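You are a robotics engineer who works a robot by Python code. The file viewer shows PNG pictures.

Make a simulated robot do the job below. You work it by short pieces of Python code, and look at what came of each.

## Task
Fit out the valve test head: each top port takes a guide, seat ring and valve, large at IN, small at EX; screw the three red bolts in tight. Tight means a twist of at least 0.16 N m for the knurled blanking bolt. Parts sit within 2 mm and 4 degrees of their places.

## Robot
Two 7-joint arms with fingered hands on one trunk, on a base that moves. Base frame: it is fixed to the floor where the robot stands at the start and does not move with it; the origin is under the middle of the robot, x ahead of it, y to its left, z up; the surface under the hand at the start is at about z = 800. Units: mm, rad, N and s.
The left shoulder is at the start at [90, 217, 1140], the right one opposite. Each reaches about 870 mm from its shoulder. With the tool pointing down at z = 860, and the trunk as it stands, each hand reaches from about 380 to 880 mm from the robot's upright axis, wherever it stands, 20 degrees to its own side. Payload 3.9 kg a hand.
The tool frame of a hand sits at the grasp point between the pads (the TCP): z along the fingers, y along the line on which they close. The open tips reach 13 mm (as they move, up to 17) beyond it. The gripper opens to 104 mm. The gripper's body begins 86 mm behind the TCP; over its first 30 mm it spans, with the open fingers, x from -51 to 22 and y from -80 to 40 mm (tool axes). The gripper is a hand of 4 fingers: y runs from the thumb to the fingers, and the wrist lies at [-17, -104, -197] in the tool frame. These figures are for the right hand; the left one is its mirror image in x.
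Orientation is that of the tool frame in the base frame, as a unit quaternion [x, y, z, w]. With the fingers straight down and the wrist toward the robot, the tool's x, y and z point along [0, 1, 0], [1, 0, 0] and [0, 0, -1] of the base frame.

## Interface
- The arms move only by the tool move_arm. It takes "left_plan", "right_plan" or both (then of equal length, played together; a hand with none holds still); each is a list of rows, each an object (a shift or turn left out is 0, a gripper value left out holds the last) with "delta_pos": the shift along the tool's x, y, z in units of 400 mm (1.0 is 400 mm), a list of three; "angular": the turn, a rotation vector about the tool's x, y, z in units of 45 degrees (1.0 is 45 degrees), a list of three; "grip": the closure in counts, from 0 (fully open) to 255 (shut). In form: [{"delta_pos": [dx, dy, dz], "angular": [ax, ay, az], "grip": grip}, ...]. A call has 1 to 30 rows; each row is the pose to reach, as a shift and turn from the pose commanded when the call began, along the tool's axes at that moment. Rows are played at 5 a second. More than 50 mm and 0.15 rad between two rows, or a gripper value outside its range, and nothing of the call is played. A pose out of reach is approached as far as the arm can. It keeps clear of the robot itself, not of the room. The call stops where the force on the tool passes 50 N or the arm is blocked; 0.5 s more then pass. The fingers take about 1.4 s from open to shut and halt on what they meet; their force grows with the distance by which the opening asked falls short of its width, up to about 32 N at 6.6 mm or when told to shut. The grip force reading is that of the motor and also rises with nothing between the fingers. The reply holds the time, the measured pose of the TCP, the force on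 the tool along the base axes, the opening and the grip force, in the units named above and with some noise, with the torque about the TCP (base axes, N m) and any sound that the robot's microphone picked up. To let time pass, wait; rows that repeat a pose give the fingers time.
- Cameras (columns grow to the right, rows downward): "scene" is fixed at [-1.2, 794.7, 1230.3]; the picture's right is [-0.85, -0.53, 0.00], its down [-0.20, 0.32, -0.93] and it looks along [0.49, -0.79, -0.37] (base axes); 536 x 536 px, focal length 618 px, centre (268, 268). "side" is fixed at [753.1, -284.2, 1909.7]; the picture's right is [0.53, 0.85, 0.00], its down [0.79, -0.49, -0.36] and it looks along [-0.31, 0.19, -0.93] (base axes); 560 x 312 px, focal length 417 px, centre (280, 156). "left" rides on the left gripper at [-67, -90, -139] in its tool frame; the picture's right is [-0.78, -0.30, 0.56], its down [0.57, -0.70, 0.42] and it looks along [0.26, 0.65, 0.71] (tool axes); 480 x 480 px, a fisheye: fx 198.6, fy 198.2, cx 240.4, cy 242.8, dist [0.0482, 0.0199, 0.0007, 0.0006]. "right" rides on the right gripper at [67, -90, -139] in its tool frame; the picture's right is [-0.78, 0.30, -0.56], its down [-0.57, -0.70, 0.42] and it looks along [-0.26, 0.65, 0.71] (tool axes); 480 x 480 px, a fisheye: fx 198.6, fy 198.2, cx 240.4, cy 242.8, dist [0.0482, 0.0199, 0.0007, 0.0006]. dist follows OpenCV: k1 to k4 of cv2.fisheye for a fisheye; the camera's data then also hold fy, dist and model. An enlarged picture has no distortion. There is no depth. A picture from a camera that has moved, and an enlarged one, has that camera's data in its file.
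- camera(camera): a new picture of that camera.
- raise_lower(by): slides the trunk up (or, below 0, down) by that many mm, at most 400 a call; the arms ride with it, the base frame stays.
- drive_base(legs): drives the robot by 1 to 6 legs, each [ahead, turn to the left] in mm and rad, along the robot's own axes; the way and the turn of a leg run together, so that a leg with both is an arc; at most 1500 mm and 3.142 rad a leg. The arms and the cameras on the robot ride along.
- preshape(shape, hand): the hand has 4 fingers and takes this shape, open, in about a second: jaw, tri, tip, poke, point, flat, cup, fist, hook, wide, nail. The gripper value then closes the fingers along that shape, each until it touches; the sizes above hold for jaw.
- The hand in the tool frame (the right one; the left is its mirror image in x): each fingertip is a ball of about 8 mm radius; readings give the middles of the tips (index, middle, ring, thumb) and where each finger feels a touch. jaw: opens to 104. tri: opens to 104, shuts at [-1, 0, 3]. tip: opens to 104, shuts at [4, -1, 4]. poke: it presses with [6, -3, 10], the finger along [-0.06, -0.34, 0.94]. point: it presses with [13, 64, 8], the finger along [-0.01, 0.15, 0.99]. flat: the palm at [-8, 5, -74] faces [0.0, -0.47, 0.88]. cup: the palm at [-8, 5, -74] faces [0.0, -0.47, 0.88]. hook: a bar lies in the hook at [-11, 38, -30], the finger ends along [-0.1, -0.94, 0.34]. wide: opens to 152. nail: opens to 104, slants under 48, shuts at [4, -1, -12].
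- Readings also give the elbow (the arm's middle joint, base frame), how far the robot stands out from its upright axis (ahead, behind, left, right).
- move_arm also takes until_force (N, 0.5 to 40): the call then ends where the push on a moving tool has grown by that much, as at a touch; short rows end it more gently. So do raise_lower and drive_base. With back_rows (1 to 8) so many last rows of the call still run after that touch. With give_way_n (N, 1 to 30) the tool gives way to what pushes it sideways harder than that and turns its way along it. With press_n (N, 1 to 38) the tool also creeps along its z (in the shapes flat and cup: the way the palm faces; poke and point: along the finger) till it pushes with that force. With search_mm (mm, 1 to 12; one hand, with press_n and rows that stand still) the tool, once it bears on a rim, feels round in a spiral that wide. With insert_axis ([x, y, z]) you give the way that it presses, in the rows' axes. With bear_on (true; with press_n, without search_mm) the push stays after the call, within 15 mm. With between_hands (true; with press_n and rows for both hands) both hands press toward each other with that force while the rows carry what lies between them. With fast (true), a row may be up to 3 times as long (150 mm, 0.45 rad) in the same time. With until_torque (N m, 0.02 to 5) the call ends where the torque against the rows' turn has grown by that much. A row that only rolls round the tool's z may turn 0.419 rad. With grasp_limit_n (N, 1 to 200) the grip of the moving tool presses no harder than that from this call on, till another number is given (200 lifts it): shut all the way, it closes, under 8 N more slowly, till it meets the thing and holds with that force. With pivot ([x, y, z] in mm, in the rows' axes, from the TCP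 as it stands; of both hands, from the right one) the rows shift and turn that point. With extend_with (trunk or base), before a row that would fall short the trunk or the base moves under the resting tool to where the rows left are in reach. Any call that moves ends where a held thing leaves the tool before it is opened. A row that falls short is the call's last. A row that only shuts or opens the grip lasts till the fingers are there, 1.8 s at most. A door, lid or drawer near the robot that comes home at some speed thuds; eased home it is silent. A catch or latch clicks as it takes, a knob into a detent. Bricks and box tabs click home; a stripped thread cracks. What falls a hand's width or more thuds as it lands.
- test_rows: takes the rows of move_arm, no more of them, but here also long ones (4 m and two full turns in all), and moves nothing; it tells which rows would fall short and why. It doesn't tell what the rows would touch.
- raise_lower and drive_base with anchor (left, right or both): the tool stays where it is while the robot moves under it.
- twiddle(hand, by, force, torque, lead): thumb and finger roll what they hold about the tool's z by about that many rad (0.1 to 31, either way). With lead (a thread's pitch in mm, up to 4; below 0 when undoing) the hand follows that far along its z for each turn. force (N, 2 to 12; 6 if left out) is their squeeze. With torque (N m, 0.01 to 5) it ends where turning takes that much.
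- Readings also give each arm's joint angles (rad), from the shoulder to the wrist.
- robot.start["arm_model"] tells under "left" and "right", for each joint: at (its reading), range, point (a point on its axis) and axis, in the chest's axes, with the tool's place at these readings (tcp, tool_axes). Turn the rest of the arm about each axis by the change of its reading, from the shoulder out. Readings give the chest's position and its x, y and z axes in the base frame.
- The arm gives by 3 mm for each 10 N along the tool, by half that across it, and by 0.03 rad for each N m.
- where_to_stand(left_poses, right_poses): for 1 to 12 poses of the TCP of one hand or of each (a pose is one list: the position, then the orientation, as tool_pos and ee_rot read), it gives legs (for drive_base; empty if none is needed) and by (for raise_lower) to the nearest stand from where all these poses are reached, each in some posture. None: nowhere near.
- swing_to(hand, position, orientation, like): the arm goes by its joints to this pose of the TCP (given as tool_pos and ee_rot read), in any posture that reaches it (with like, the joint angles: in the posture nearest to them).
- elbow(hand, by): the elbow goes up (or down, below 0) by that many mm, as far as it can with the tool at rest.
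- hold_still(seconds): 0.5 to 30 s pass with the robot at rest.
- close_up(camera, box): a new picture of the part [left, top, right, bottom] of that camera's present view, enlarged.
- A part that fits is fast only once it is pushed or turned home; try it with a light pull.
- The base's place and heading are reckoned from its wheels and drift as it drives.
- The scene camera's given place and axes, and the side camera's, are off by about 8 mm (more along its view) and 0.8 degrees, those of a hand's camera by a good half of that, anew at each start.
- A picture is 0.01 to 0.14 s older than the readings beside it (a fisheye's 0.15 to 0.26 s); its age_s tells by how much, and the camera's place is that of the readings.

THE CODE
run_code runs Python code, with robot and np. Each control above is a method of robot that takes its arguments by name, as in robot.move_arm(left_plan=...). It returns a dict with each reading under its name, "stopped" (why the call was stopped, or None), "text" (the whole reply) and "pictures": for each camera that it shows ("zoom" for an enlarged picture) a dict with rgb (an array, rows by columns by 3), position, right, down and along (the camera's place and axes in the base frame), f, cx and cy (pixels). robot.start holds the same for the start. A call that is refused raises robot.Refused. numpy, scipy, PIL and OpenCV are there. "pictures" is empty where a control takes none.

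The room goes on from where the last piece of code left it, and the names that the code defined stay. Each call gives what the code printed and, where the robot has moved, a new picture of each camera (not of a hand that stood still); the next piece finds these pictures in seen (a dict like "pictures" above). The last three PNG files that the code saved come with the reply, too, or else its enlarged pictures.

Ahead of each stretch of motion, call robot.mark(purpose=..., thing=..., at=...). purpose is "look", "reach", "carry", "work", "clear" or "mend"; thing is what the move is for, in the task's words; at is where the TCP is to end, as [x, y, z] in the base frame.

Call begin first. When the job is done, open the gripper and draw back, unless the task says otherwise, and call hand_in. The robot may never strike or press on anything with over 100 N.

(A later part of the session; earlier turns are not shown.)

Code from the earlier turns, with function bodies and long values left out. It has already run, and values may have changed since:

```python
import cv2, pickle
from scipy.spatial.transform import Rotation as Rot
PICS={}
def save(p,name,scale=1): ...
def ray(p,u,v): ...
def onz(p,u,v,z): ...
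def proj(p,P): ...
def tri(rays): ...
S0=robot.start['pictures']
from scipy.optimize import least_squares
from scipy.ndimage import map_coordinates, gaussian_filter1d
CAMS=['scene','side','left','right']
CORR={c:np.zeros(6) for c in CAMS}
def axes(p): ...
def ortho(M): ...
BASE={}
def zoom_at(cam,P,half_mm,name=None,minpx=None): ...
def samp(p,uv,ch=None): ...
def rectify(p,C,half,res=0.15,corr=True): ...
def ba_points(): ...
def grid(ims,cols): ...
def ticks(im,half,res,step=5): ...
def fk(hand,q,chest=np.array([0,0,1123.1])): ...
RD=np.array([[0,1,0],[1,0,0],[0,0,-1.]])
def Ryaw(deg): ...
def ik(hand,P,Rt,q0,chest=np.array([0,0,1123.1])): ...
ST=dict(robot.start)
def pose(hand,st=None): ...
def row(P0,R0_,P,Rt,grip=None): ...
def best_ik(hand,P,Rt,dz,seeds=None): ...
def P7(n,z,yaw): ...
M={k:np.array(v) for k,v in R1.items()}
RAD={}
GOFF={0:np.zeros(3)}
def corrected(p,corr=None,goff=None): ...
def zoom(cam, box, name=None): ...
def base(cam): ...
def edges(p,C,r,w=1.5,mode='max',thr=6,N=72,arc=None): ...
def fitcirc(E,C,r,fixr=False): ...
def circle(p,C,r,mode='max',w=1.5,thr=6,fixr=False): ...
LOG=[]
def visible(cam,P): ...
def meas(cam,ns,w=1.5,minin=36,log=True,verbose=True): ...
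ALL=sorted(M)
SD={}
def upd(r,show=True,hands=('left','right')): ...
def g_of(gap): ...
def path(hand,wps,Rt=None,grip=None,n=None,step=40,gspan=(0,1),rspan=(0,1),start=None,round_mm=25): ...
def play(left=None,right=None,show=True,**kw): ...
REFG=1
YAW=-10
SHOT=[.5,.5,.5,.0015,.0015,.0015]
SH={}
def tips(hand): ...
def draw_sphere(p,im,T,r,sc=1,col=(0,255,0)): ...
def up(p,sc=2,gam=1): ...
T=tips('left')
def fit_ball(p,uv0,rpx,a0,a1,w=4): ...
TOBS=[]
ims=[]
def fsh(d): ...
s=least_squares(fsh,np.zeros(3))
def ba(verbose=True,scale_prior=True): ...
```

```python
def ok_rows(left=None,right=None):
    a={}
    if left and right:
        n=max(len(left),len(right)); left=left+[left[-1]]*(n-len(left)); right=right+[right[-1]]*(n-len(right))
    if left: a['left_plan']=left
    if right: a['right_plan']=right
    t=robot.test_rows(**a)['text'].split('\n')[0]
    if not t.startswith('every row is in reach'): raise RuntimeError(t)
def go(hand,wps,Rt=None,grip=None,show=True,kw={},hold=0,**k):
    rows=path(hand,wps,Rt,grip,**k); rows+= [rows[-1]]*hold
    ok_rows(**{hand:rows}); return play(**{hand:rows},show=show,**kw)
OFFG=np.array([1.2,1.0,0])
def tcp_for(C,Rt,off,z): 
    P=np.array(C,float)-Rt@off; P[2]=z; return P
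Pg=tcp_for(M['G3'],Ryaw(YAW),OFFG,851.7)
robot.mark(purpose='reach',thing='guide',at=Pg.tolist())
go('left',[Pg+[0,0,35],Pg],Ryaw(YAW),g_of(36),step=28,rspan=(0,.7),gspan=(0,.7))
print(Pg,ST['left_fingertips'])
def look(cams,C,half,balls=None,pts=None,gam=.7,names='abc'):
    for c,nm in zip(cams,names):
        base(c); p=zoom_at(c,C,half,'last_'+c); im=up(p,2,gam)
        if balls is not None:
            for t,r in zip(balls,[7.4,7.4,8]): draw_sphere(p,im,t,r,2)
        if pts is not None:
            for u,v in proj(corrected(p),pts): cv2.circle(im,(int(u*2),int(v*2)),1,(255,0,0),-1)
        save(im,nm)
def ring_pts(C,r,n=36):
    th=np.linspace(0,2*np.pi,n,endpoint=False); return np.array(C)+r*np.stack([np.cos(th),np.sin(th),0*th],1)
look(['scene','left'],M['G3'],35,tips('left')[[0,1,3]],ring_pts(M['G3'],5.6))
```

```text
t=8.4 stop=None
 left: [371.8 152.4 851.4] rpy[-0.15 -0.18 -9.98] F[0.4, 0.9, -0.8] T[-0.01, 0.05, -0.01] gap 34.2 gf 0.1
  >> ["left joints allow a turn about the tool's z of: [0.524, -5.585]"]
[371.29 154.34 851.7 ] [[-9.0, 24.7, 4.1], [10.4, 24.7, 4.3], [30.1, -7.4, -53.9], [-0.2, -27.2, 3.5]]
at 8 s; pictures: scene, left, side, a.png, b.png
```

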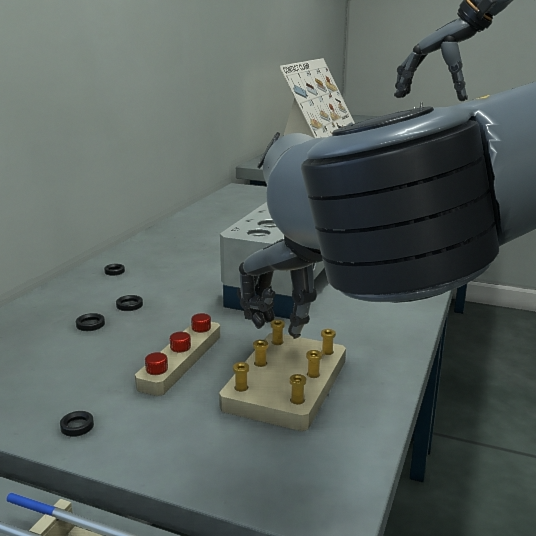

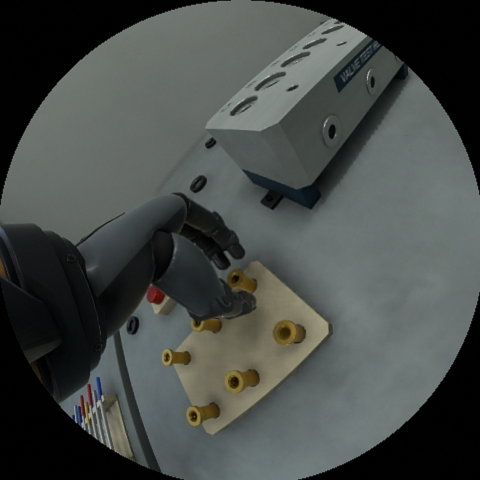

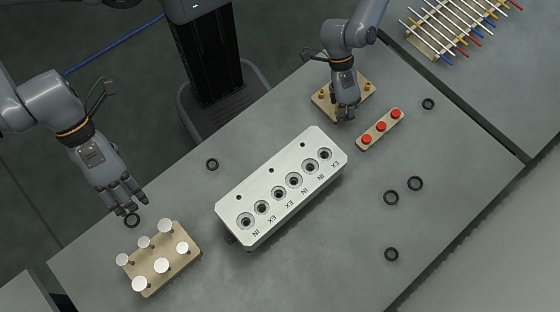

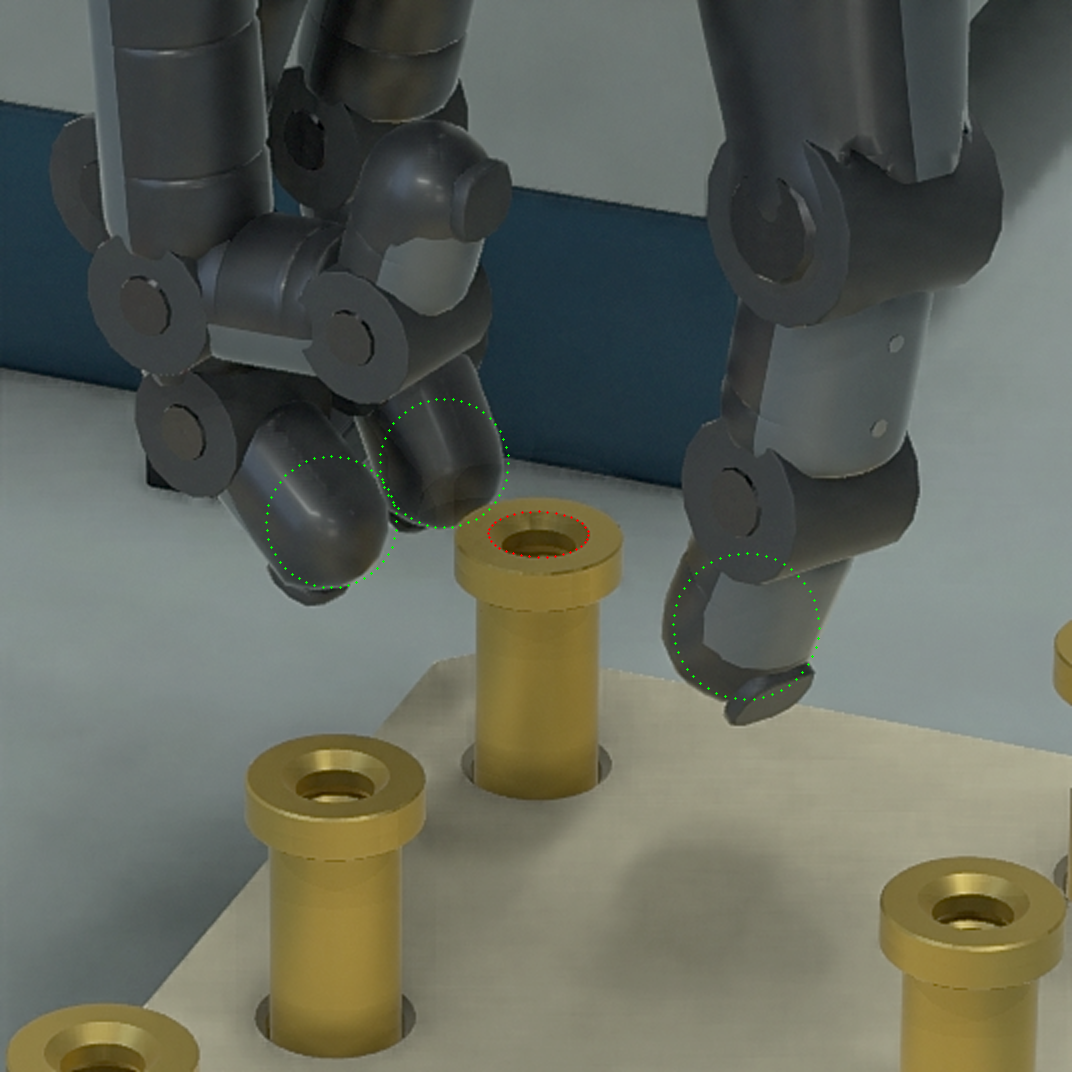

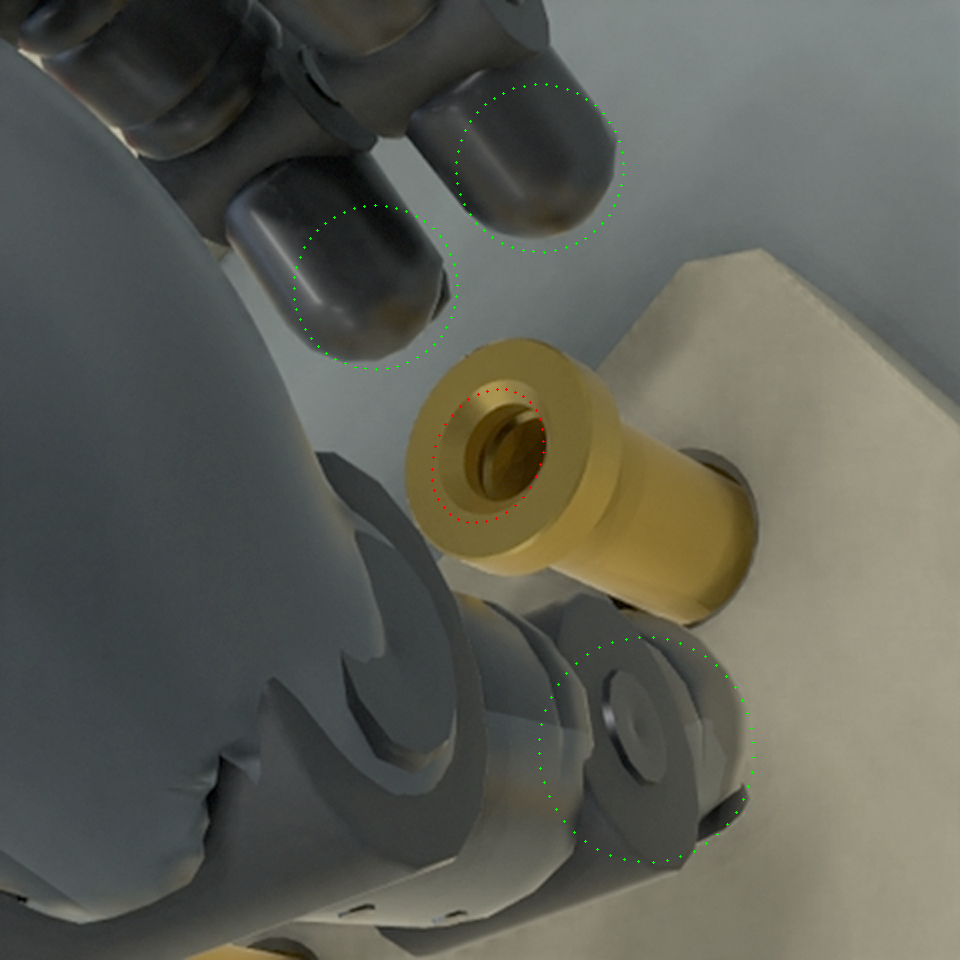

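```python
def camoff(hand,p=None,st=None):
    p=BASE[hand] if p is None else p
    P,Q=pose(hand,st); return Q.T@(np.array(p['position'])-P), np.degrees(Rot.from_matrix(Q.T@ortho(axes(p))).as_rotvec())
print(camoff('left',S0['left'],robot.start),camoff('right',S0['right'],robot.start))
print(camoff('left'),camoff('left',seen['left']))
base('right'); print(camoff('right'))
r=robot.camera(camera='left'); print(r['text']); print(r.keys())
print(open('now.json').read()[:1500])
ims=meas('left',['G1','G3','G4','G5','G6'],w=1.5,minin=50); save(grid(ims,5),'a')
```

```text
(array([ -67.4,  -89. , -139.8]), array([ -35.9 ,  -47.14, -139.83])) (array([  67.3 ,  -89.2 , -139.97]), array([-35.91,  47.13, 139.84]))
(array([ -66.3 ,  -86.36, -140.5 ]), array([ -35.86,  -46.9 , -139.99])) (array([ -66.3 ,  -86.36, -140.5 ]), array([ -35.86,  -46.9 , -139.99]))
(array([  67.5 ,  -89.5 , -141.47]), array([-35.96,  47.18, 139.81]))
taken
dict_keys(['stopped', 'text', 'taken', 'pictures'])
{"scene": "pics/396_scene", "right": "pics/396_right", "left": "pics/396_left", "side": "pics/396_side"}
left G1 [ 0.2  -1.89] 5.6 71 
left G3 [ 0.21 -0.66] 5.45 39 REJ
left G4 [ 0.79 -1.74] 5.61 72 
left G5 [ 0.73 -1.19] 5.63 72 
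left G6 [ 0.73 -0.72] 5.64 67
at 8 s; pictures: a.png
```

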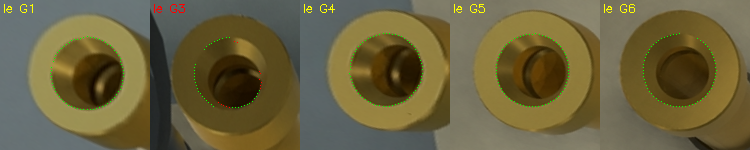

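```python
CO={}
for h in('left','right'):
    P,Q=pose(h,robot.start); p=S0[h]; CO[h]=(np.array([-67.35 if h=='left' else 67.35,-89.1,-139.9]),Q.T@ortho(axes(p)))
def tool_from(p,h):
    Q=ortho(axes(p))@CO[h][1].T; return np.array(p['position'])-Q@CO[h][0],Q
def sync(h,show=False):
    P,Q=tool_from(base(h),h); old=np.array(ST[h+'_tool_pos'])
    ST[h+'_tool_pos']=P.tolist(); ST[h+'_ee_rot']=Rot.from_matrix(Q).as_quat().tolist()
    if show: print(' rest',h,P,Rot.from_matrix(Q@RD.T).as_euler('xyz',degrees=True),'settled by',P-old)
P,Q=tool_from(TOBS[3]['p'],'left'); print(P,Rot.from_matrix(Q@RD.T).as_euler('xyz',degrees=True))
Tt=P+np.array([[-10.0, 34.9, 4.3], [10.8, 34.8, 3.9], [30.1, -7.4, -53.9], [0.4, -37.0, 3.3]])@Q.T
for o in TOBS: o['T']=Tt[o['k']]
sync('left',True); sync('right',True)
T=tips('left'); ims=[]
for c,lst in (('scene',[(1,(322,521),64,[-40,70]),(0,(441,463),62,[-10,45]),(3,(736,626),73,[110,190])]),('left',[(1,(362,283),78,[30,150]),(0,(532,157),80,[20,150])])):
    p=PICS['last_'+c]; im=up(p,2,.6)
    for k,uv,r,arc in lst:
        if c=='scene' and k==0: continue
        u,ang,n,pts=fit_ball(p,np.array(uv)/2,r/2,*arc)
        dist=np.linalg.norm(T[k]-corrected(p)['position'])
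        print(c,k,u*2,'r mm',ang*dist,n,'pred',proj(corrected(p),T[k])*2)
        for a in pts: cv2.circle(im,(int(a[0]*2),int(a[1]*2)),1,(0,255,0),-1)
        TOBS.append(dict(p={a:b for a,b in p.items() if a!='rgb'},uv=u,T=T[k].copy(),k=k,hand='left',ang=ang))
    ims.append(im)
save(grid(ims,2),'a',.7)
ba()
for n in ['G1','G3','G6','P1','P6','R5']: print(n,M[n],SD[n])
p=PICS['last_left']; c=circle(p,M['G3'],5.6,'max',1.5); print(c[:3]); P,Q=pose('left'); print('guide in tool',Q.T@(c[0]-P),Q.T@(M['G3']-P))
```

```text
[377.96 155.47 959.46] [ 0.13  0.13 -7.82]
 rest left [374.13 153.15 851.67] [-0.18  0.01 -9.87] settled by [2.33 0.75 0.27]
 rest right [ 367.82 -404.9  1097.67] [-0.1   0.03  0.  ] settled by [-0.28  0.1   1.67]
scene 1 [320.68 520.26] r mm 7.728840791072386 27 pred [[310.88 518.47]]
scene 3 [737.03 626.32] r mm 8.237240639626345 40 pred [[724.94 620.97]]
left 1 [357.89 278.28] r mm 7.588098309862145 39 pred [[359.33 275.45]]
left 0 [529.6  151.14] r mm 7.753660581099918 40 pred [[521.44 156.72]]
scene [-1.62  3.01  4.54] [ 0.11  0.38 -0.09] sd [1.67 0.58 1.19] [0.03 0.12 0.06]
side [ 2.13 -3.79  7.05] [-0.15  0.27 -0.18] sd [1.65 1.55 1.44] [0.08 0.08 0.12]
left [ 4.31  3.21 -8.53] [-0.45 -0.15  0.05] sd [0.38 0.42 0.64] [0.11 0.1  0.11]
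right [-5.24 -0.21 -0.04] [ 0.24  0.34 -0.07] sd [1.  0.9 0.9] [0.12 0.12 0.11]
grp 0 [ 1.23 -0.29] 0.066
('scene', 0) 25 rms 0.22 [0. 0. 0.] [0. 0. 0.] []
('side', 0) 30 rms 0.19 [0. 0. 0.] [0. 0. 0.] []
('left', 0.0) 20 rms 0.19 [-0.26 -0.49  0.07] [ 0.03 -0.06 -0.03] []
('right', 0.0) 18 rms 0.22 [-0.05  0.19 -0.46] [-0.03 -0.02 -0.03] []
('left', 3.9) 14 rms 0.31 [ 0.68 -0.2   0.17] [ 0.03  0.07 -0.04] []
('right', 3.9) 11 rms 0.36 [-0.07 -0.56  0.13] [0.09 0.02 0.07] []
('left', 6.8) 5 rms 0.16 [-0.15  0.24  0.06] [-0.02 -0.01  0.03] []
('right', 6.8) 8 rms 0.23 [0.   0.36 0.33] [-0.03  0.04 -0.05] []
('left', 8.4) 4 rms 0.19 [-0.3   0.07 -0.6 ] [-0.04 -0.04  0.06] []
tips [ 0.09 -0.28  0.26  0.25  0.46 -0.18 -0.11 -0.71 -0.77 -0.11 -0.35 -0.04 -0.63 -0.54  1.78 -0.34 -0.72  1.81] cost 30.482198118337553
G1 [353.15 273.79 851.04] [0.46 0.4  0.41]
G3 [373.37 155.51 851.09] [0.4  0.39 0.41]
G6 [304.32 143.6  851.09] [0.4  0.42 0.41]
P1 [486.49  22.61 920.38] [0.48 0.45 0.38]
P6 [ 530.41 -234.11  920.38] [0.93 0.68 0.39]
R5 [ 316.73 -227.73  810.19] [0.94 0.69 0.47]
(array([373.32, 154.91, 851.09]), np.float64(5.573467846953885), np.int64(51))
guide in tool [ 1.59 -1.1   0.58] [ 2.19 -1.15  0.58]
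at 8 s; pictures: a.png
```

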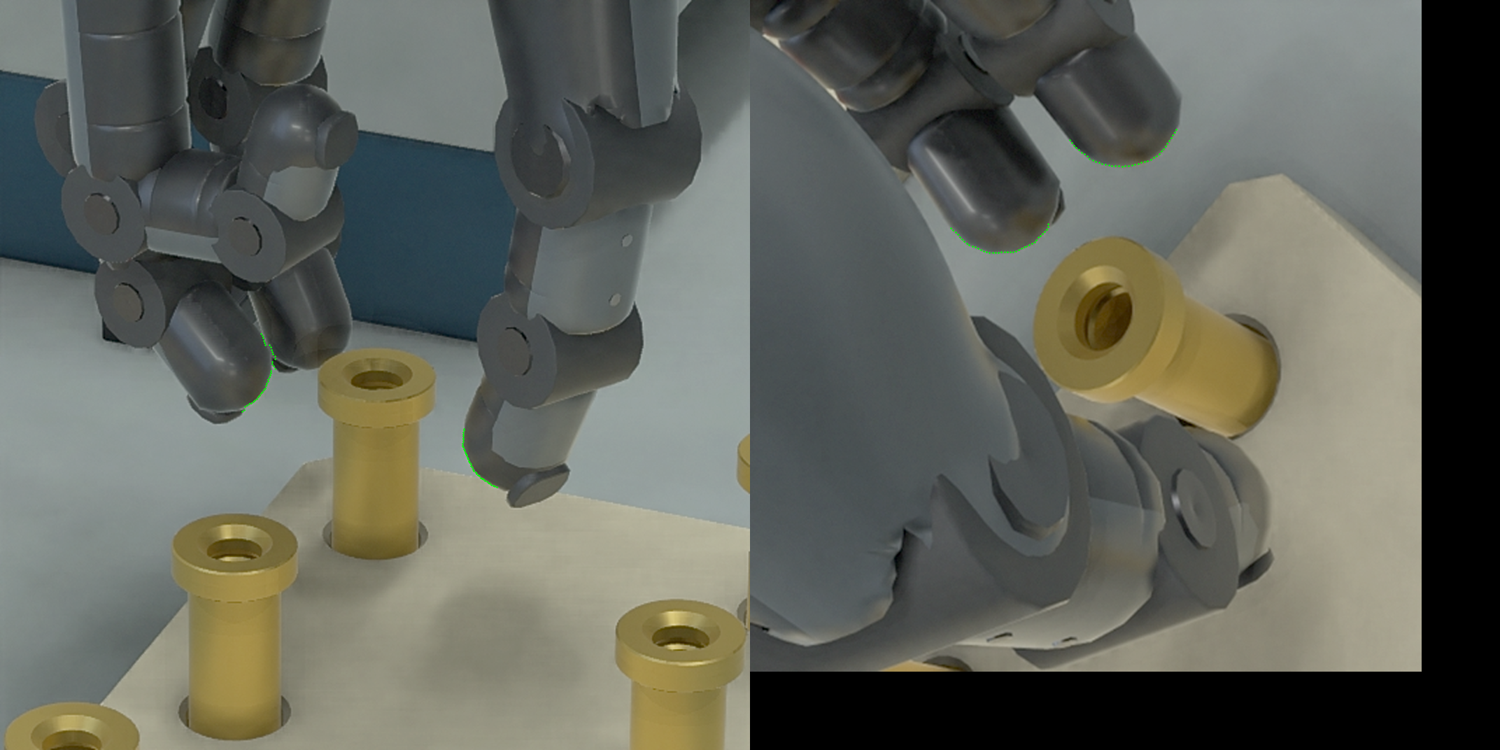

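```python
def shift_rows(hand,d,grips,dR=None):
    P,Q=pose(hand); return [row(P,Q,P+np.array(d,float),Q if dR is None else dR@Q,g) for g in grips]
r=play(left=shift_rows('left',[-1.2,1.1,0],[200,255]),grasp_limit_n=10)
print(r['text'])
sync('left',True)
look(['scene','left'],M['G3']-[0,0,10],35,tips('left')[[0,1,3]],ring_pts(M['G3'],5.6))
```

```text
t=10.1 stop=None
 left: [370.5 152.7 851.4] rpy[-0.15 -0.18 -9.98] F[-0.4, 0.4, -0.3] T[-0.02, 0.01, -0.02] gap 11.2 gf 10.2
  >> ["left joints allow a turn about the tool's z of: [0.524, -5.585]"]
clock: 10.1
left_tool_pos: [370.5, 152.7, 851.4]
left_ee_rot: [0.766, 0.643, 0.0, 0.002]
left_ft_force: [-0.4, 0.4, -0.3]
left_wrist_torque: [-0.02, 0.01, -0.02]
left_finger_gap: 11.2
left_finger_force: 10.2
left_shape: tri
left_fingertips: [[-7.3, 12.1, 3.4], [10.5, 14.1, 4.1], [30.3, -7.6, -58.0], [0.3, -12.9, 1.8]]
left_touch: [[-2.8, 9.3, 3.8], [8.4, 10.1, 3.7], -, [0.5, -7.0, 3.7]]
left_joint angles: [0.724, 1.323, -0.948, 2.171, -2.354, 1.021, -2.136]
left_elbow: [106.4, 477.8, 1134.1]
right_tool_pos: [368.1, -405.1, 1096.1]
right_ee_rot: [0.707, 0.707, -0.001, 0.0]
right_ft_force: [0.1, 0.3, 0.2]
right_wrist_torque: [0.02, 0.04, -0.01]
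right_finger_gap: 103.4
right_finger_force: 0.1
right_shape: jaw
right_fingertips: [[12.7, 59.6, 3.2], [-11.1, 59.8, 4.2], [-35.2, 60.2, 0.1], [0.1, -59.6, 1.6]]
right_joint angles: [1.714, 2.178, -1.627, 1.965, -1.36, 0.991, -3.011]
right_elbow: [-70.6, -490.0, 1266.8]
left joints allow a turn about the tool's z of: [0.524, -5.585]
trunk travel left (down, up): [-625.0, 315.0]
robot x, y, heading: [-101.4, -0.6, 0.001]
stands out: [548.0, 235.0, 547.0, 562.0]
chest position: [-101.6, -0.6, 1170.6]
chest axes: [[1.0, 0.0001, -0.0001], [-0.0001, 1.0, 0.0], [0.0001, 0.0, 1.0]]
 rest left [372.01 153.72 852.03] [ 0.01  0.05 -9.87] settled by [1.51 1.02 0.63]
at 10 s; pictures: scene, left, side, a.png, b.png
```

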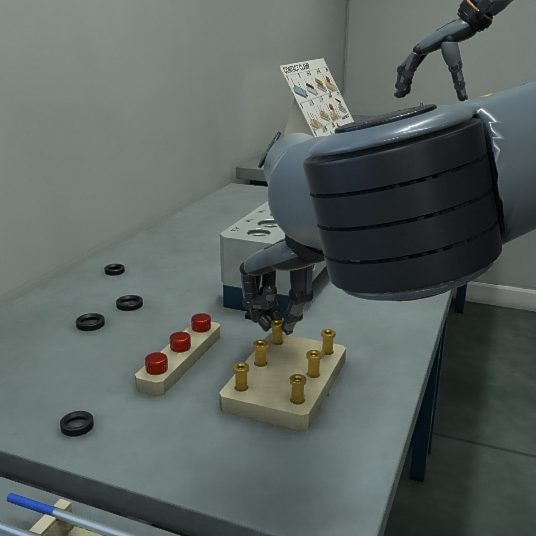

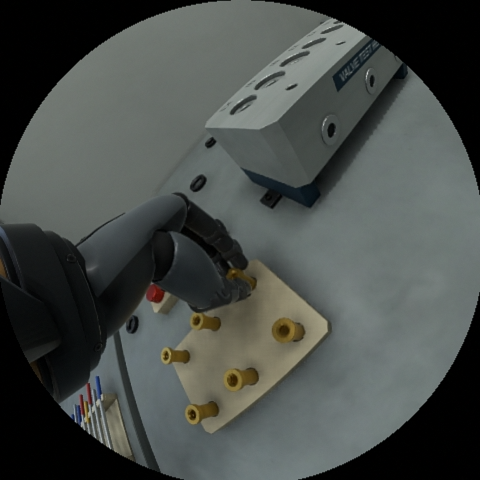

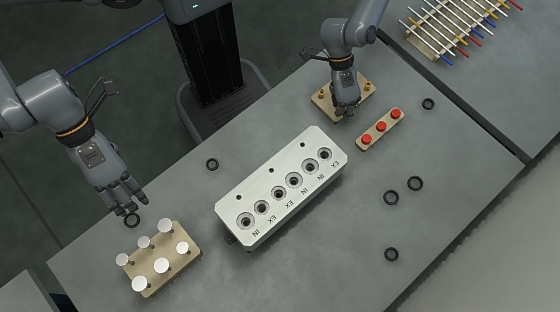

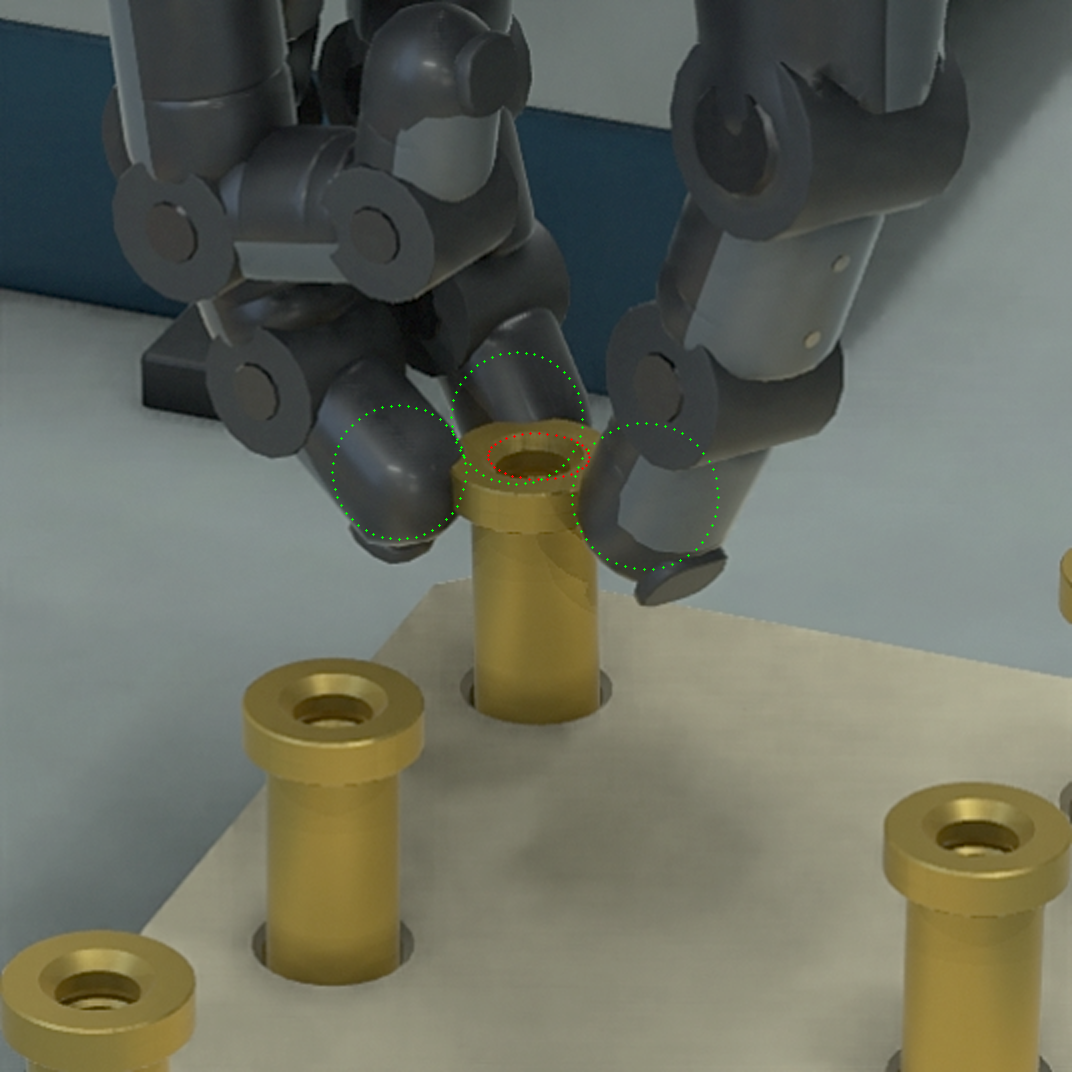

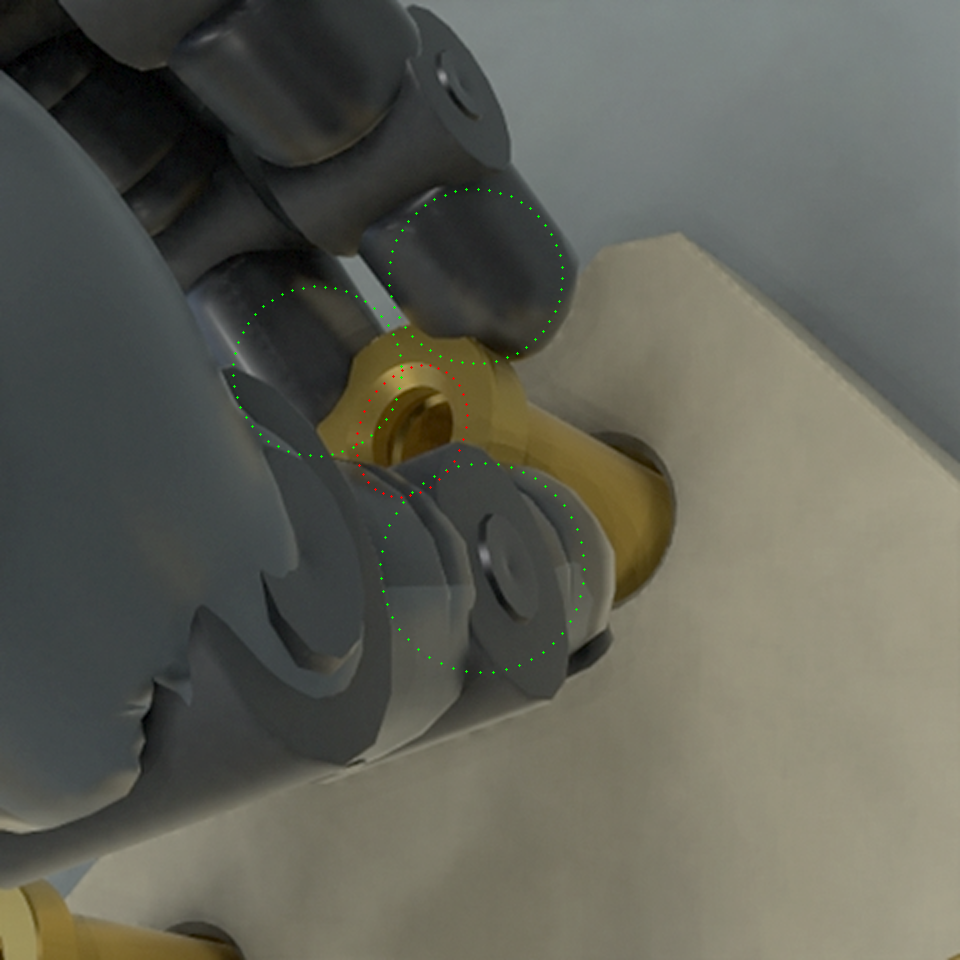

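```python
Ph=tcp_for(M['P1'],Ryaw(YAW),np.array([1.7,1.5,0]),980)
robot.mark(purpose='carry',thing='guide',at=[Ph[0],Ph[1],935])
P,Q=pose('left')
go('left',[P+[0,0,70],[425,100,992],Ph+[0,0,10],Ph],Ryaw(YAW),step=30)
sync('left',True); print(ST['left_fingertips'],ST.get('left_touch'),ST['left_elbow'])
look(['scene','left','side'],M['P1']+[0,0,25],45,None,ring_pts(M['P1'],19.2))
```

```text
t=13.2 stop=None
 left: [483.3  19.5 979.9] rpy[  0.03  -0.32 -10.3 ] F[0.0, -0.4, -0.5] T[-0.04, -0.01, -0.03] gap 11.7 gf 9.8
  >> ["left joints allow a turn about the tool's z of: [0.524, -2.443]"]
 rest left [484.48  20.65 979.87] [  0.25  -0.24 -10.3 ] settled by [ 1.18  1.15 -0.03]
[[-7.3, 12.1, 3.4], [10.5, 14.1, 4.1], [29.4, -3.7, -64.4], [0.3, -12.9, 1.8]] [[-2.6, 8.9, 4.3], [8.1, 10.1, 4.3], None, [1.4, -7.4, 2.9]] [235.6, 360.8, 1146.8]
at 13 s; pictures: scene, left, side, a.png, b.png, c.png
```

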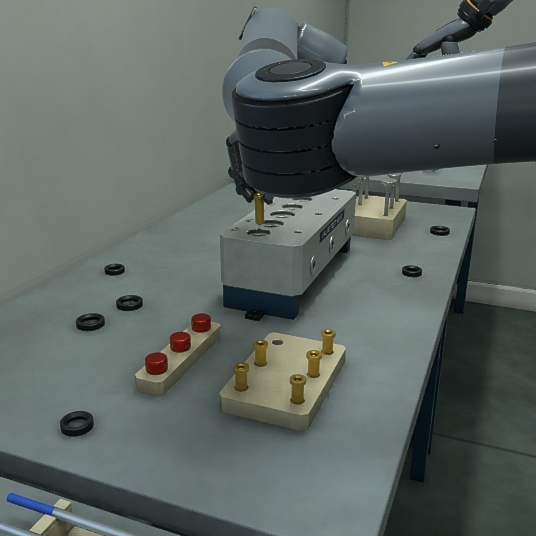

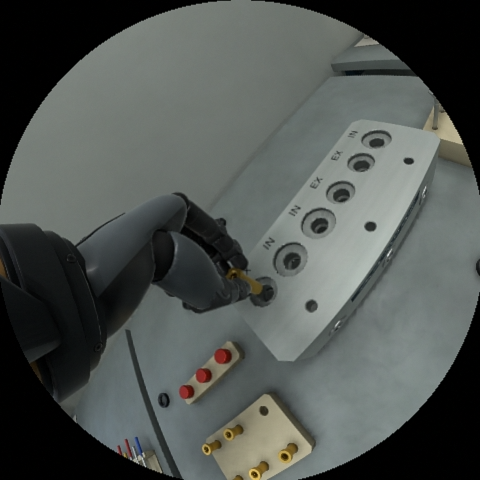

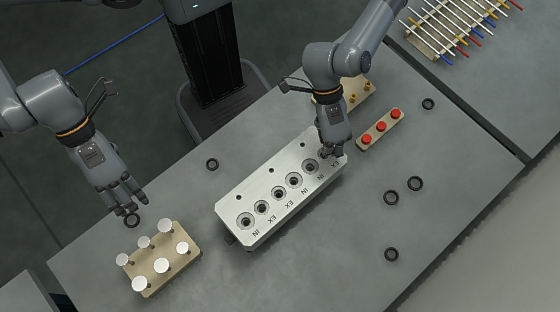

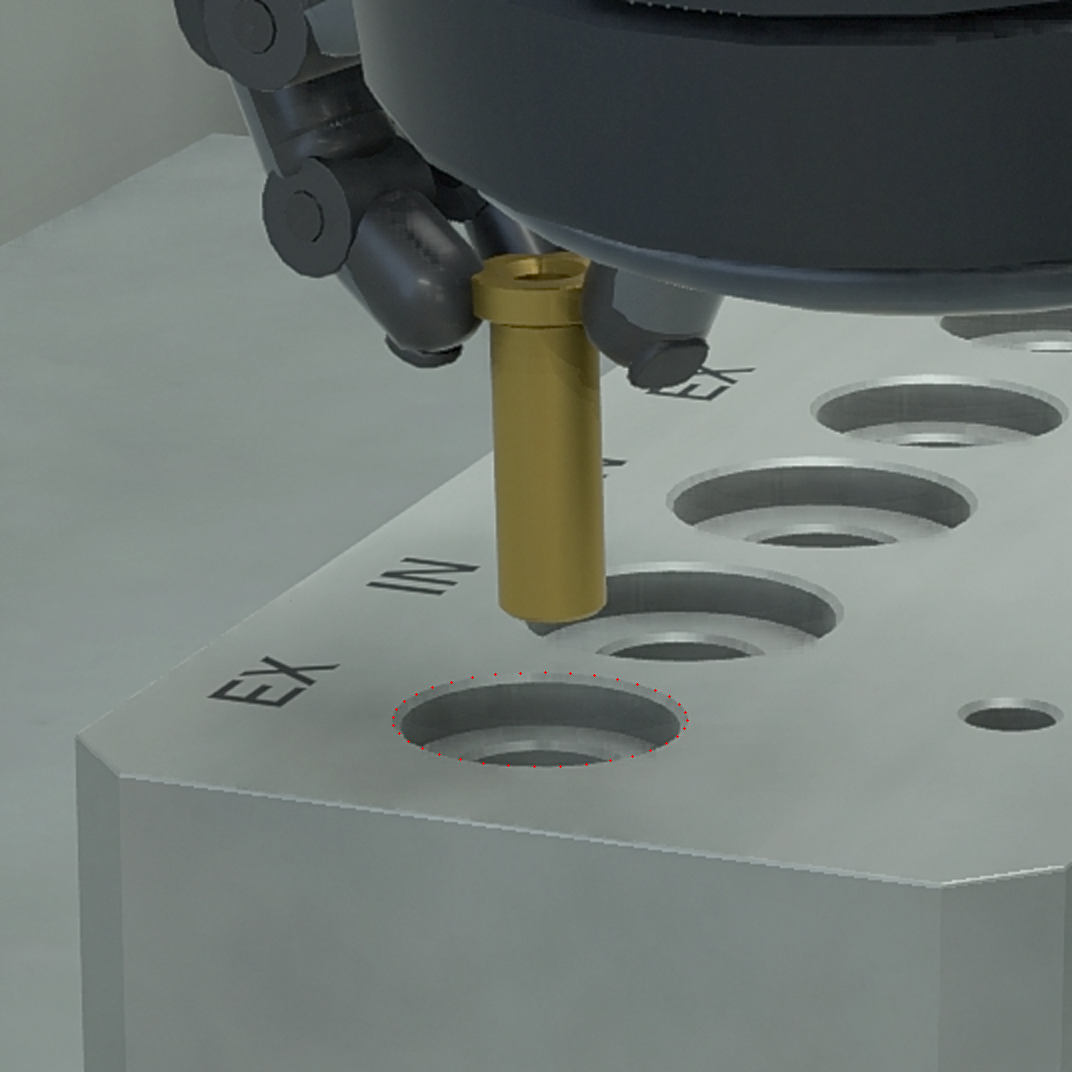

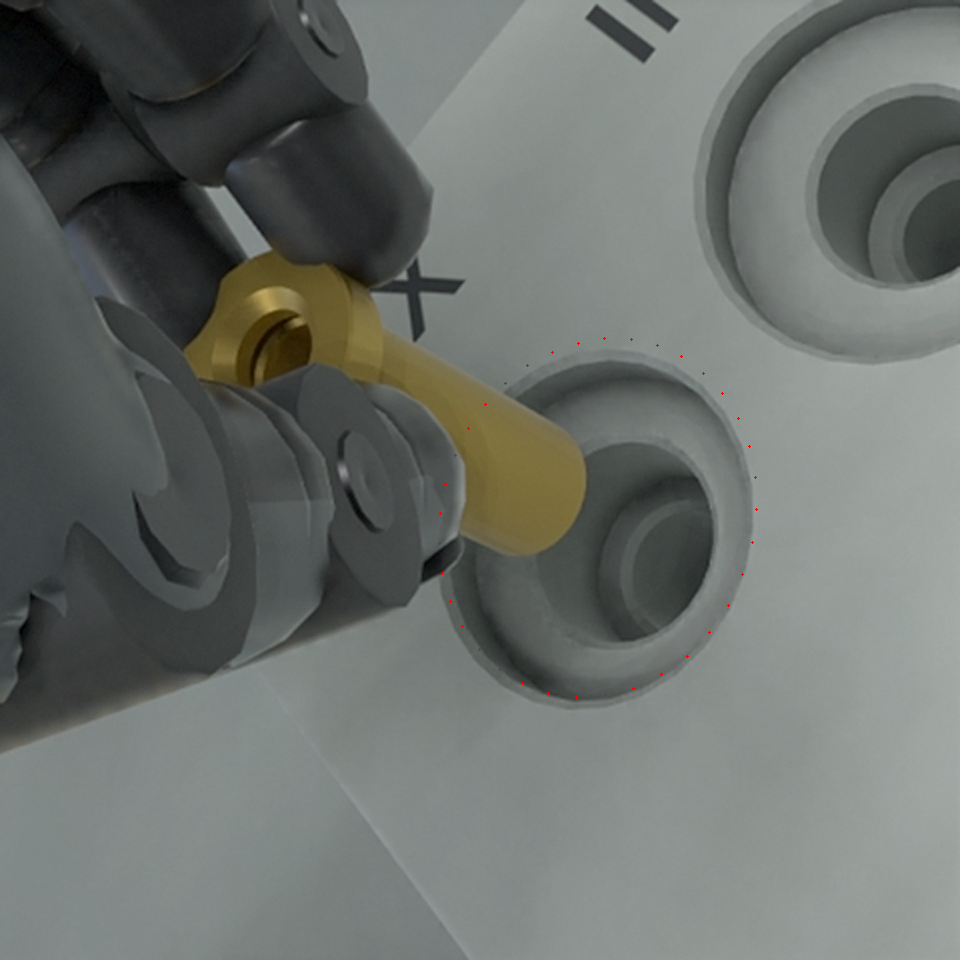

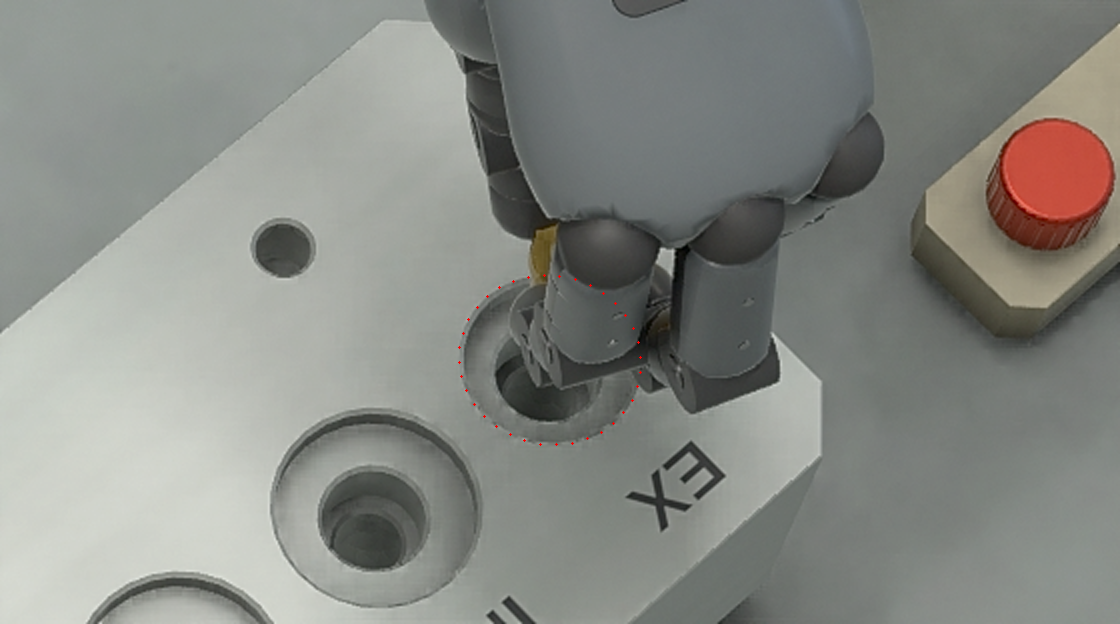

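```python
from scipy.spatial import ConvexHull
REG={}
def register(cam,ns,w=2.2,keep=False,verbose=False):
    """pose of a hand camera against the mapped head, from this very picture"""
    n0=len(LOG); ims=meas(cam,ns,w=w,minin=45,verbose=verbose); obs=LOG[n0:]
    if not keep: del LOG[n0:]
    def f(x):
        r=[x/[1.2,1.2,1.2,.003,.003,.003]]
        for o in obs: r.append((proj(corrected(o['p'],CORR[cam]+x),M[o['n']])[0]-o['uv'])/o['sig'])
        return np.concatenate(r)
    s=least_squares(f,np.zeros(6),x_scale=[1,1,1,.001,.001,.001],loss='soft_l1')
    REG[cam]=s.x
    print(' reg',cam,[o['n'] for o in obs],s.x[:3],np.degrees(s.x[3:]),'rms',np.sqrt(np.mean(s.fun[6:]**2)).round(2) if obs else None)
    return ims
def cq(p): return corrected(p,CORR[p['cam']]+REG.get(p['cam'],0))
TH=np.linspace(0,2*np.pi,64,endpoint=False)
def body(x,prof):
    """x: centre of the lower end, and lean (dx/dz, dy/dz); prof: (height, radius)"""
    a=np.array([x[3],x[4],1.]); a/=np.linalg.norm(a); u=np.cross([0,1,0],a); u/=np.linalg.norm(u); v=np.cross(a,u)
    return np.concatenate([x[:3]+a*s+r*(np.cos(TH)[:,None]*u+np.sin(TH)[:,None]*v) for s,r in prof])
def feat_of(kind,pr):
    if kind=='brass': return ((pr[...,0]+pr[...,1])/2-pr[...,2])/(pr.mean(-1)+20)*100
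    if kind=='red': return (pr[...,0]-(pr[...,1]+pr[...,2])/2)/(pr.mean(-1)+20)*100
    if kind=='dark': return -100*np.log(pr.mean(-1)+8)
def sil_edges(p,x,prof,kind,wmm,smax=None,thr=None,mask=None):
    q=cq(p); B=body(x,prof); U=proj(q,B); H=ConvexHull(U); V=U[H.vertices]; V=np.vstack([V,V[:1]])
    hs=np.repeat([s for s,r in prof],len(TH))[H.vertices]; hs=np.append(hs,hs[0])
    S=np.concatenate([[0],np.cumsum(np.linalg.norm(np.diff(V,axis=0),axis=1))]); ppm=p['f']/((x[:3]-q['position'])@q['along']); w=wmm*ppm
    out=[]
    for s in np.arange(0,S[-1],3.):
        i=np.searchsorted(S,s,'right')-1; t=(V[i+1]-V[i])/(S[i+1]-S[i]); c=V[i]+t*(s-S[i]); n=np.array([t[1],-t[0]])
        h=hs[i]+(hs[i+1]-hs[i])*(s-S[i])/(S[i+1]-S[i])
        if smax is not None and not (smax[0]<=h<=smax[1]): continue
        if mask is not None and not mask(p,c): continue
        rr=np.arange(-w-3,w+3,.25); pr=sum(samp(p,c+k*t+rr[:,None]*n,'rgb') for k in(-1,0,1))/3
        if np.isnan(pr).any(): continue
        if kind=='any':
            g=np.linalg.norm(gaussian_filter1d(np.log(pr+10)*100,2.5,axis=0,order=1,mode='nearest'),axis=1)*4/1.73
        else: g=-gaussian_filter1d(feat_of(kind,pr),2.5,order=1,mode='nearest')*4
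        g[abs(rr)>w]=0; k=int(np.argmax(g))
        if g[k]<(thr or 8) or abs(rr[k])>w-.3: continue
        out.append(c+n*(rr[k]+.25*.5*(g[k-1]-g[k+1])/(g[k-1]-2*g[k]+g[k+1])))
    return np.array(out).reshape(-1,2),ppm
def fit_body(ps,x0,prof,kind,ws=(3,1.2,.6),smax=None,prior=(3,3,3,.05,.05),thr=None,out='a',mask=None,gam=.7,extra=None):
    x=np.array(x0,float); qs=[cq(p) for p in ps]
    for w in ws:
        Es=[sil_edges(p,x,prof,kind,w,smax,thr,mask) for p in ps]
        def f(y,split=False):
            r=[(y-x0)/prior]; B=body(y,prof)
            for q,(E,ppm) in zip(qs,Es):
                if len(E)==0: r.append(np.zeros(0)); continue
                eq=ConvexHull(proj(q,B)).equations
                d=(E@eq[:,:2].T+eq[:,2]).max(1); r.append(d/.6 if split else np.sign(d)*np.sqrt(np.log1p((d/.6/max(1,w))**2)))
            if extra is not None and not split: r.append(extra(y))
            return r if split else np.concatenate(r)
        s=least_squares(f,x,x_scale=[1,1,1,.02,.02],diff_step=None); x=s.x
    sd=np.sqrt(np.diag(np.linalg.inv(s.jac.T@s.jac))); rs=f(x,True)[1:]; ims=[]
    for p,q,(E,ppm),r in zip(ps,qs,Es,rs):
        im=up(p,1.25,gam); U=proj(q,body(x,prof)); 
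        cv2.polylines(im,[np.int32(U[ConvexHull(U).vertices]*1.25*16)],True,(0,0,255),1,cv2.LINE_AA,4)
        for e,d in zip(E,r): cv2.circle(im,(int(e[0]*1.25),int(e[1]*1.25)),1,(0,255,0) if abs(d)<2 else (255,0,0),-1)
        ims.append(im)
    if out: save(grid(ims,len(ims)),out)
    print(' fit',x[:3],'lean deg',np.degrees(x[3:]),'sd',sd[:3],np.degrees(sd[3:]),[(p['cam'],int((abs(r)<2).sum()),len(r),round(float(np.median(r))*.6/e[1],2) if len(r) else None) for p,r,e in zip(ps,rs,Es)])
    return x
ims=register('left',['P2','P3','P4','P5','H1','H2','H3','G1','G2','G5','G6'],keep=True,verbose=True)
base('right'); ims+=register('right',['P3','P4','P5','P6','H2','H3','R5','R6'],w=1.2)
save(grid(ims,10),'b')
GPROF=[(0,6.0),(1,7.0),(40,7.0)]
P,Q=pose('left'); x0=np.array([*(P+Q@[1.7,1.5,45.5]),0,0]); 
ps=[zoom_at(c,x0[:3]+[0,0,18],32) for c in('scene','left','right')]
x=fit_body(ps,x0,GPROF,'brass',smax=(0,34))
print('bottom - port',x[:3]-M['P1'],'in tool',Q.T@(x[:3]-P))
```

```text
left P2 [-0.7   1.27] 22.15 72 
left P3 [-0.54  1.47] 22.14 72 
left P4 [-0.59  1.67] 19.17 68 
left P5 [-0.6   1.84] 19.18 62 
left H1 [-0.4   1.15] 6.94 72 
left H2 [-0.47  1.72] 6.93 72 
left H3 [-0.52  1.95] 6.91 67 
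left G1 [-0.01  0.01] 5.51 72 
left G2 [-0.04  0.35] 5.61 72 
 reg left ['P2', 'P3', 'P4', 'P5', 'H1', 'H2', 'H3', 'G1', 'G2'] [ 0.31 -1.54 -0.64] [-0.05  0.03  0.04] rms 0.44
 reg right ['H3', 'R5', 'R6'] [ 0.16  0.28 -0.21] [-0.02  0.04 -0.07] rms 0.41
 fit [485.15  21.43 935.26] lean deg [1.44 0.5 ] sd [0.04 0.04 0.05] [0.13 0.11] [('scene', 58, 103, np.float64(-0.1)), ('left', 60, 61, np.float64(-0.02)), ('right', 5, 5, np.float64(-0.06))]
bottom - port [-1.34 -1.18 14.87] in tool [ 0.7   0.34 44.62]
at 13 s; pictures: b.png
```

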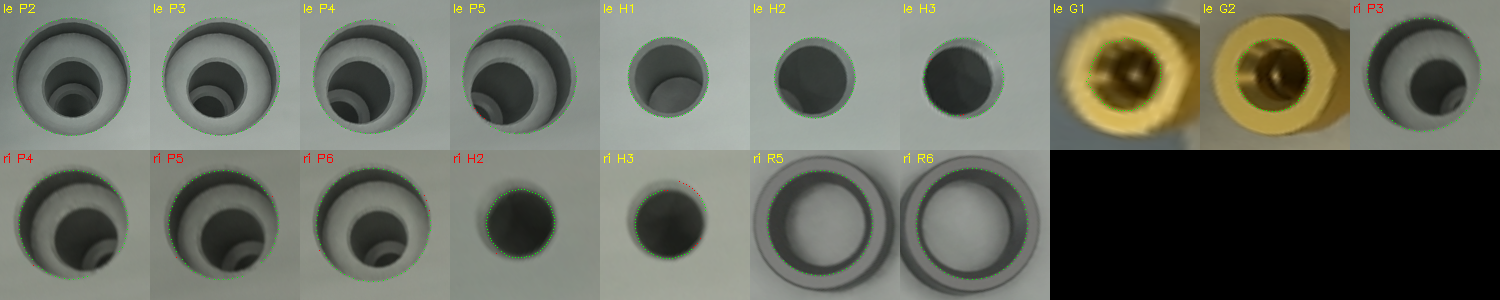

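View /workdir/runs/start0/a.png

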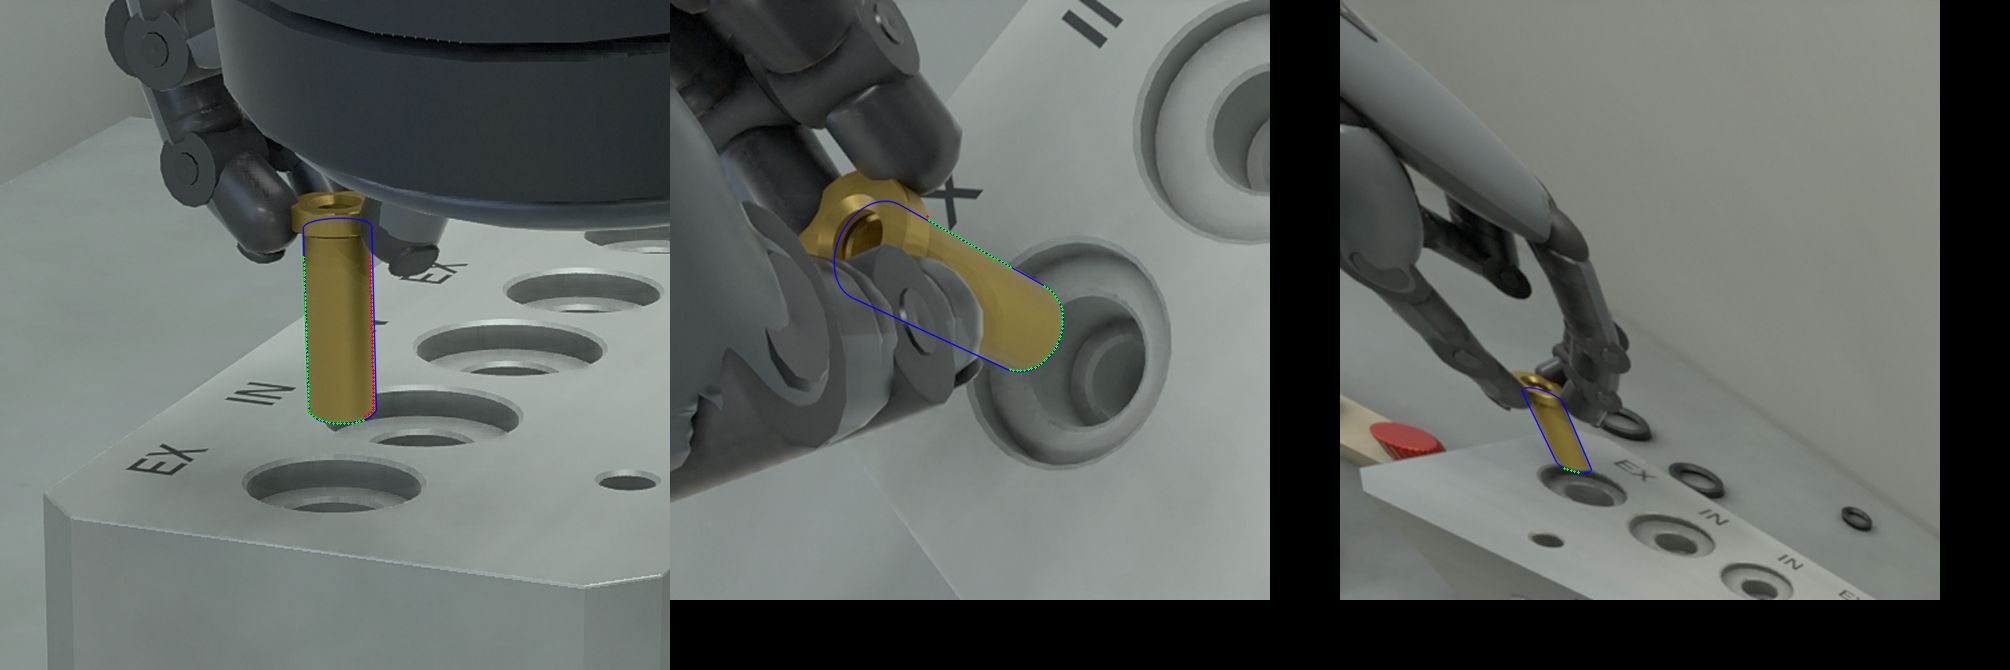

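```python
GPROF=[(0,5.9),(1,6.9),(40,6.9)]
x=fit_body(ps[:2],x,GPROF,'any',ws=(.9,.6),smax=(0,33),thr=5)
print('bottom - port',x[:3]-M['P1'],'in tool',Q.T@(x[:3]-P))
def upright(hand,x):
    """tool turn that stands the held part upright, and the lower end relative to the TCP after it"""
    P,Q=pose(hand); a=np.array([x[3],x[4],1.]); a/=np.linalg.norm(a)
    dR=Rot.from_rotvec(np.cross(a,[0,0,1.])).as_matrix()
    return dR@Q, dR@(x[:3]-P)
def insert_rows(hand,x,C,zs):
    P,Q=pose(hand); Qn,b=upright(hand,x)
    return [row(P,Q,[C[0]-b[0],C[1]-b[1],z],Qn) for z in zs]
rows=insert_rows('left',x,M['P1'],[972,962,953,947,941,934.5])
ok_rows(left=rows)
r=play(left=rows,until_force=5); sync('left',True); print(ST['left_fingertips'],ST.get('left_touch'))
look(['scene','left'],M['P1']+[0,0,5],35,None,None)
```

```text
fit [485.22  21.46 935.13] lean deg [1.71 0.52] sd [0.03 0.03 0.04] [0.1  0.09] [('scene', 94, 100, np.float64(0.01)), ('left', 75, 85, np.float64(0.01))]
bottom - port [-1.27 -1.15 14.74] in tool [ 0.74  0.4  44.75]
t=15.5 stop=None
 left: [483.8  19.8 935.4] rpy[  0.81  -1.72 -10.31] F[-0.3, -0.4, -0.2] T[0.02, 0.07, -0.01] gap 12.1 gf 9.6
  >> ["left joints allow a turn about the tool's z of: [0.524, -2.618]"]
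 rest left [484.74  20.85 937.42] [  0.78  -1.57 -10.29] settled by [0.94 1.05 2.02]
[[-7.3, 12.1, 3.4], [11.2, 13.2, 3.4], [29.4, -3.7, -64.4], [0.6, -14.1, 3.0]] [[-2.6, 8.7, 4.1], [8.0, 8.8, 3.2], None, [1.4, -7.6, 3.7]]
at 15 s; pictures: scene, left, side, a.png, b.png
```

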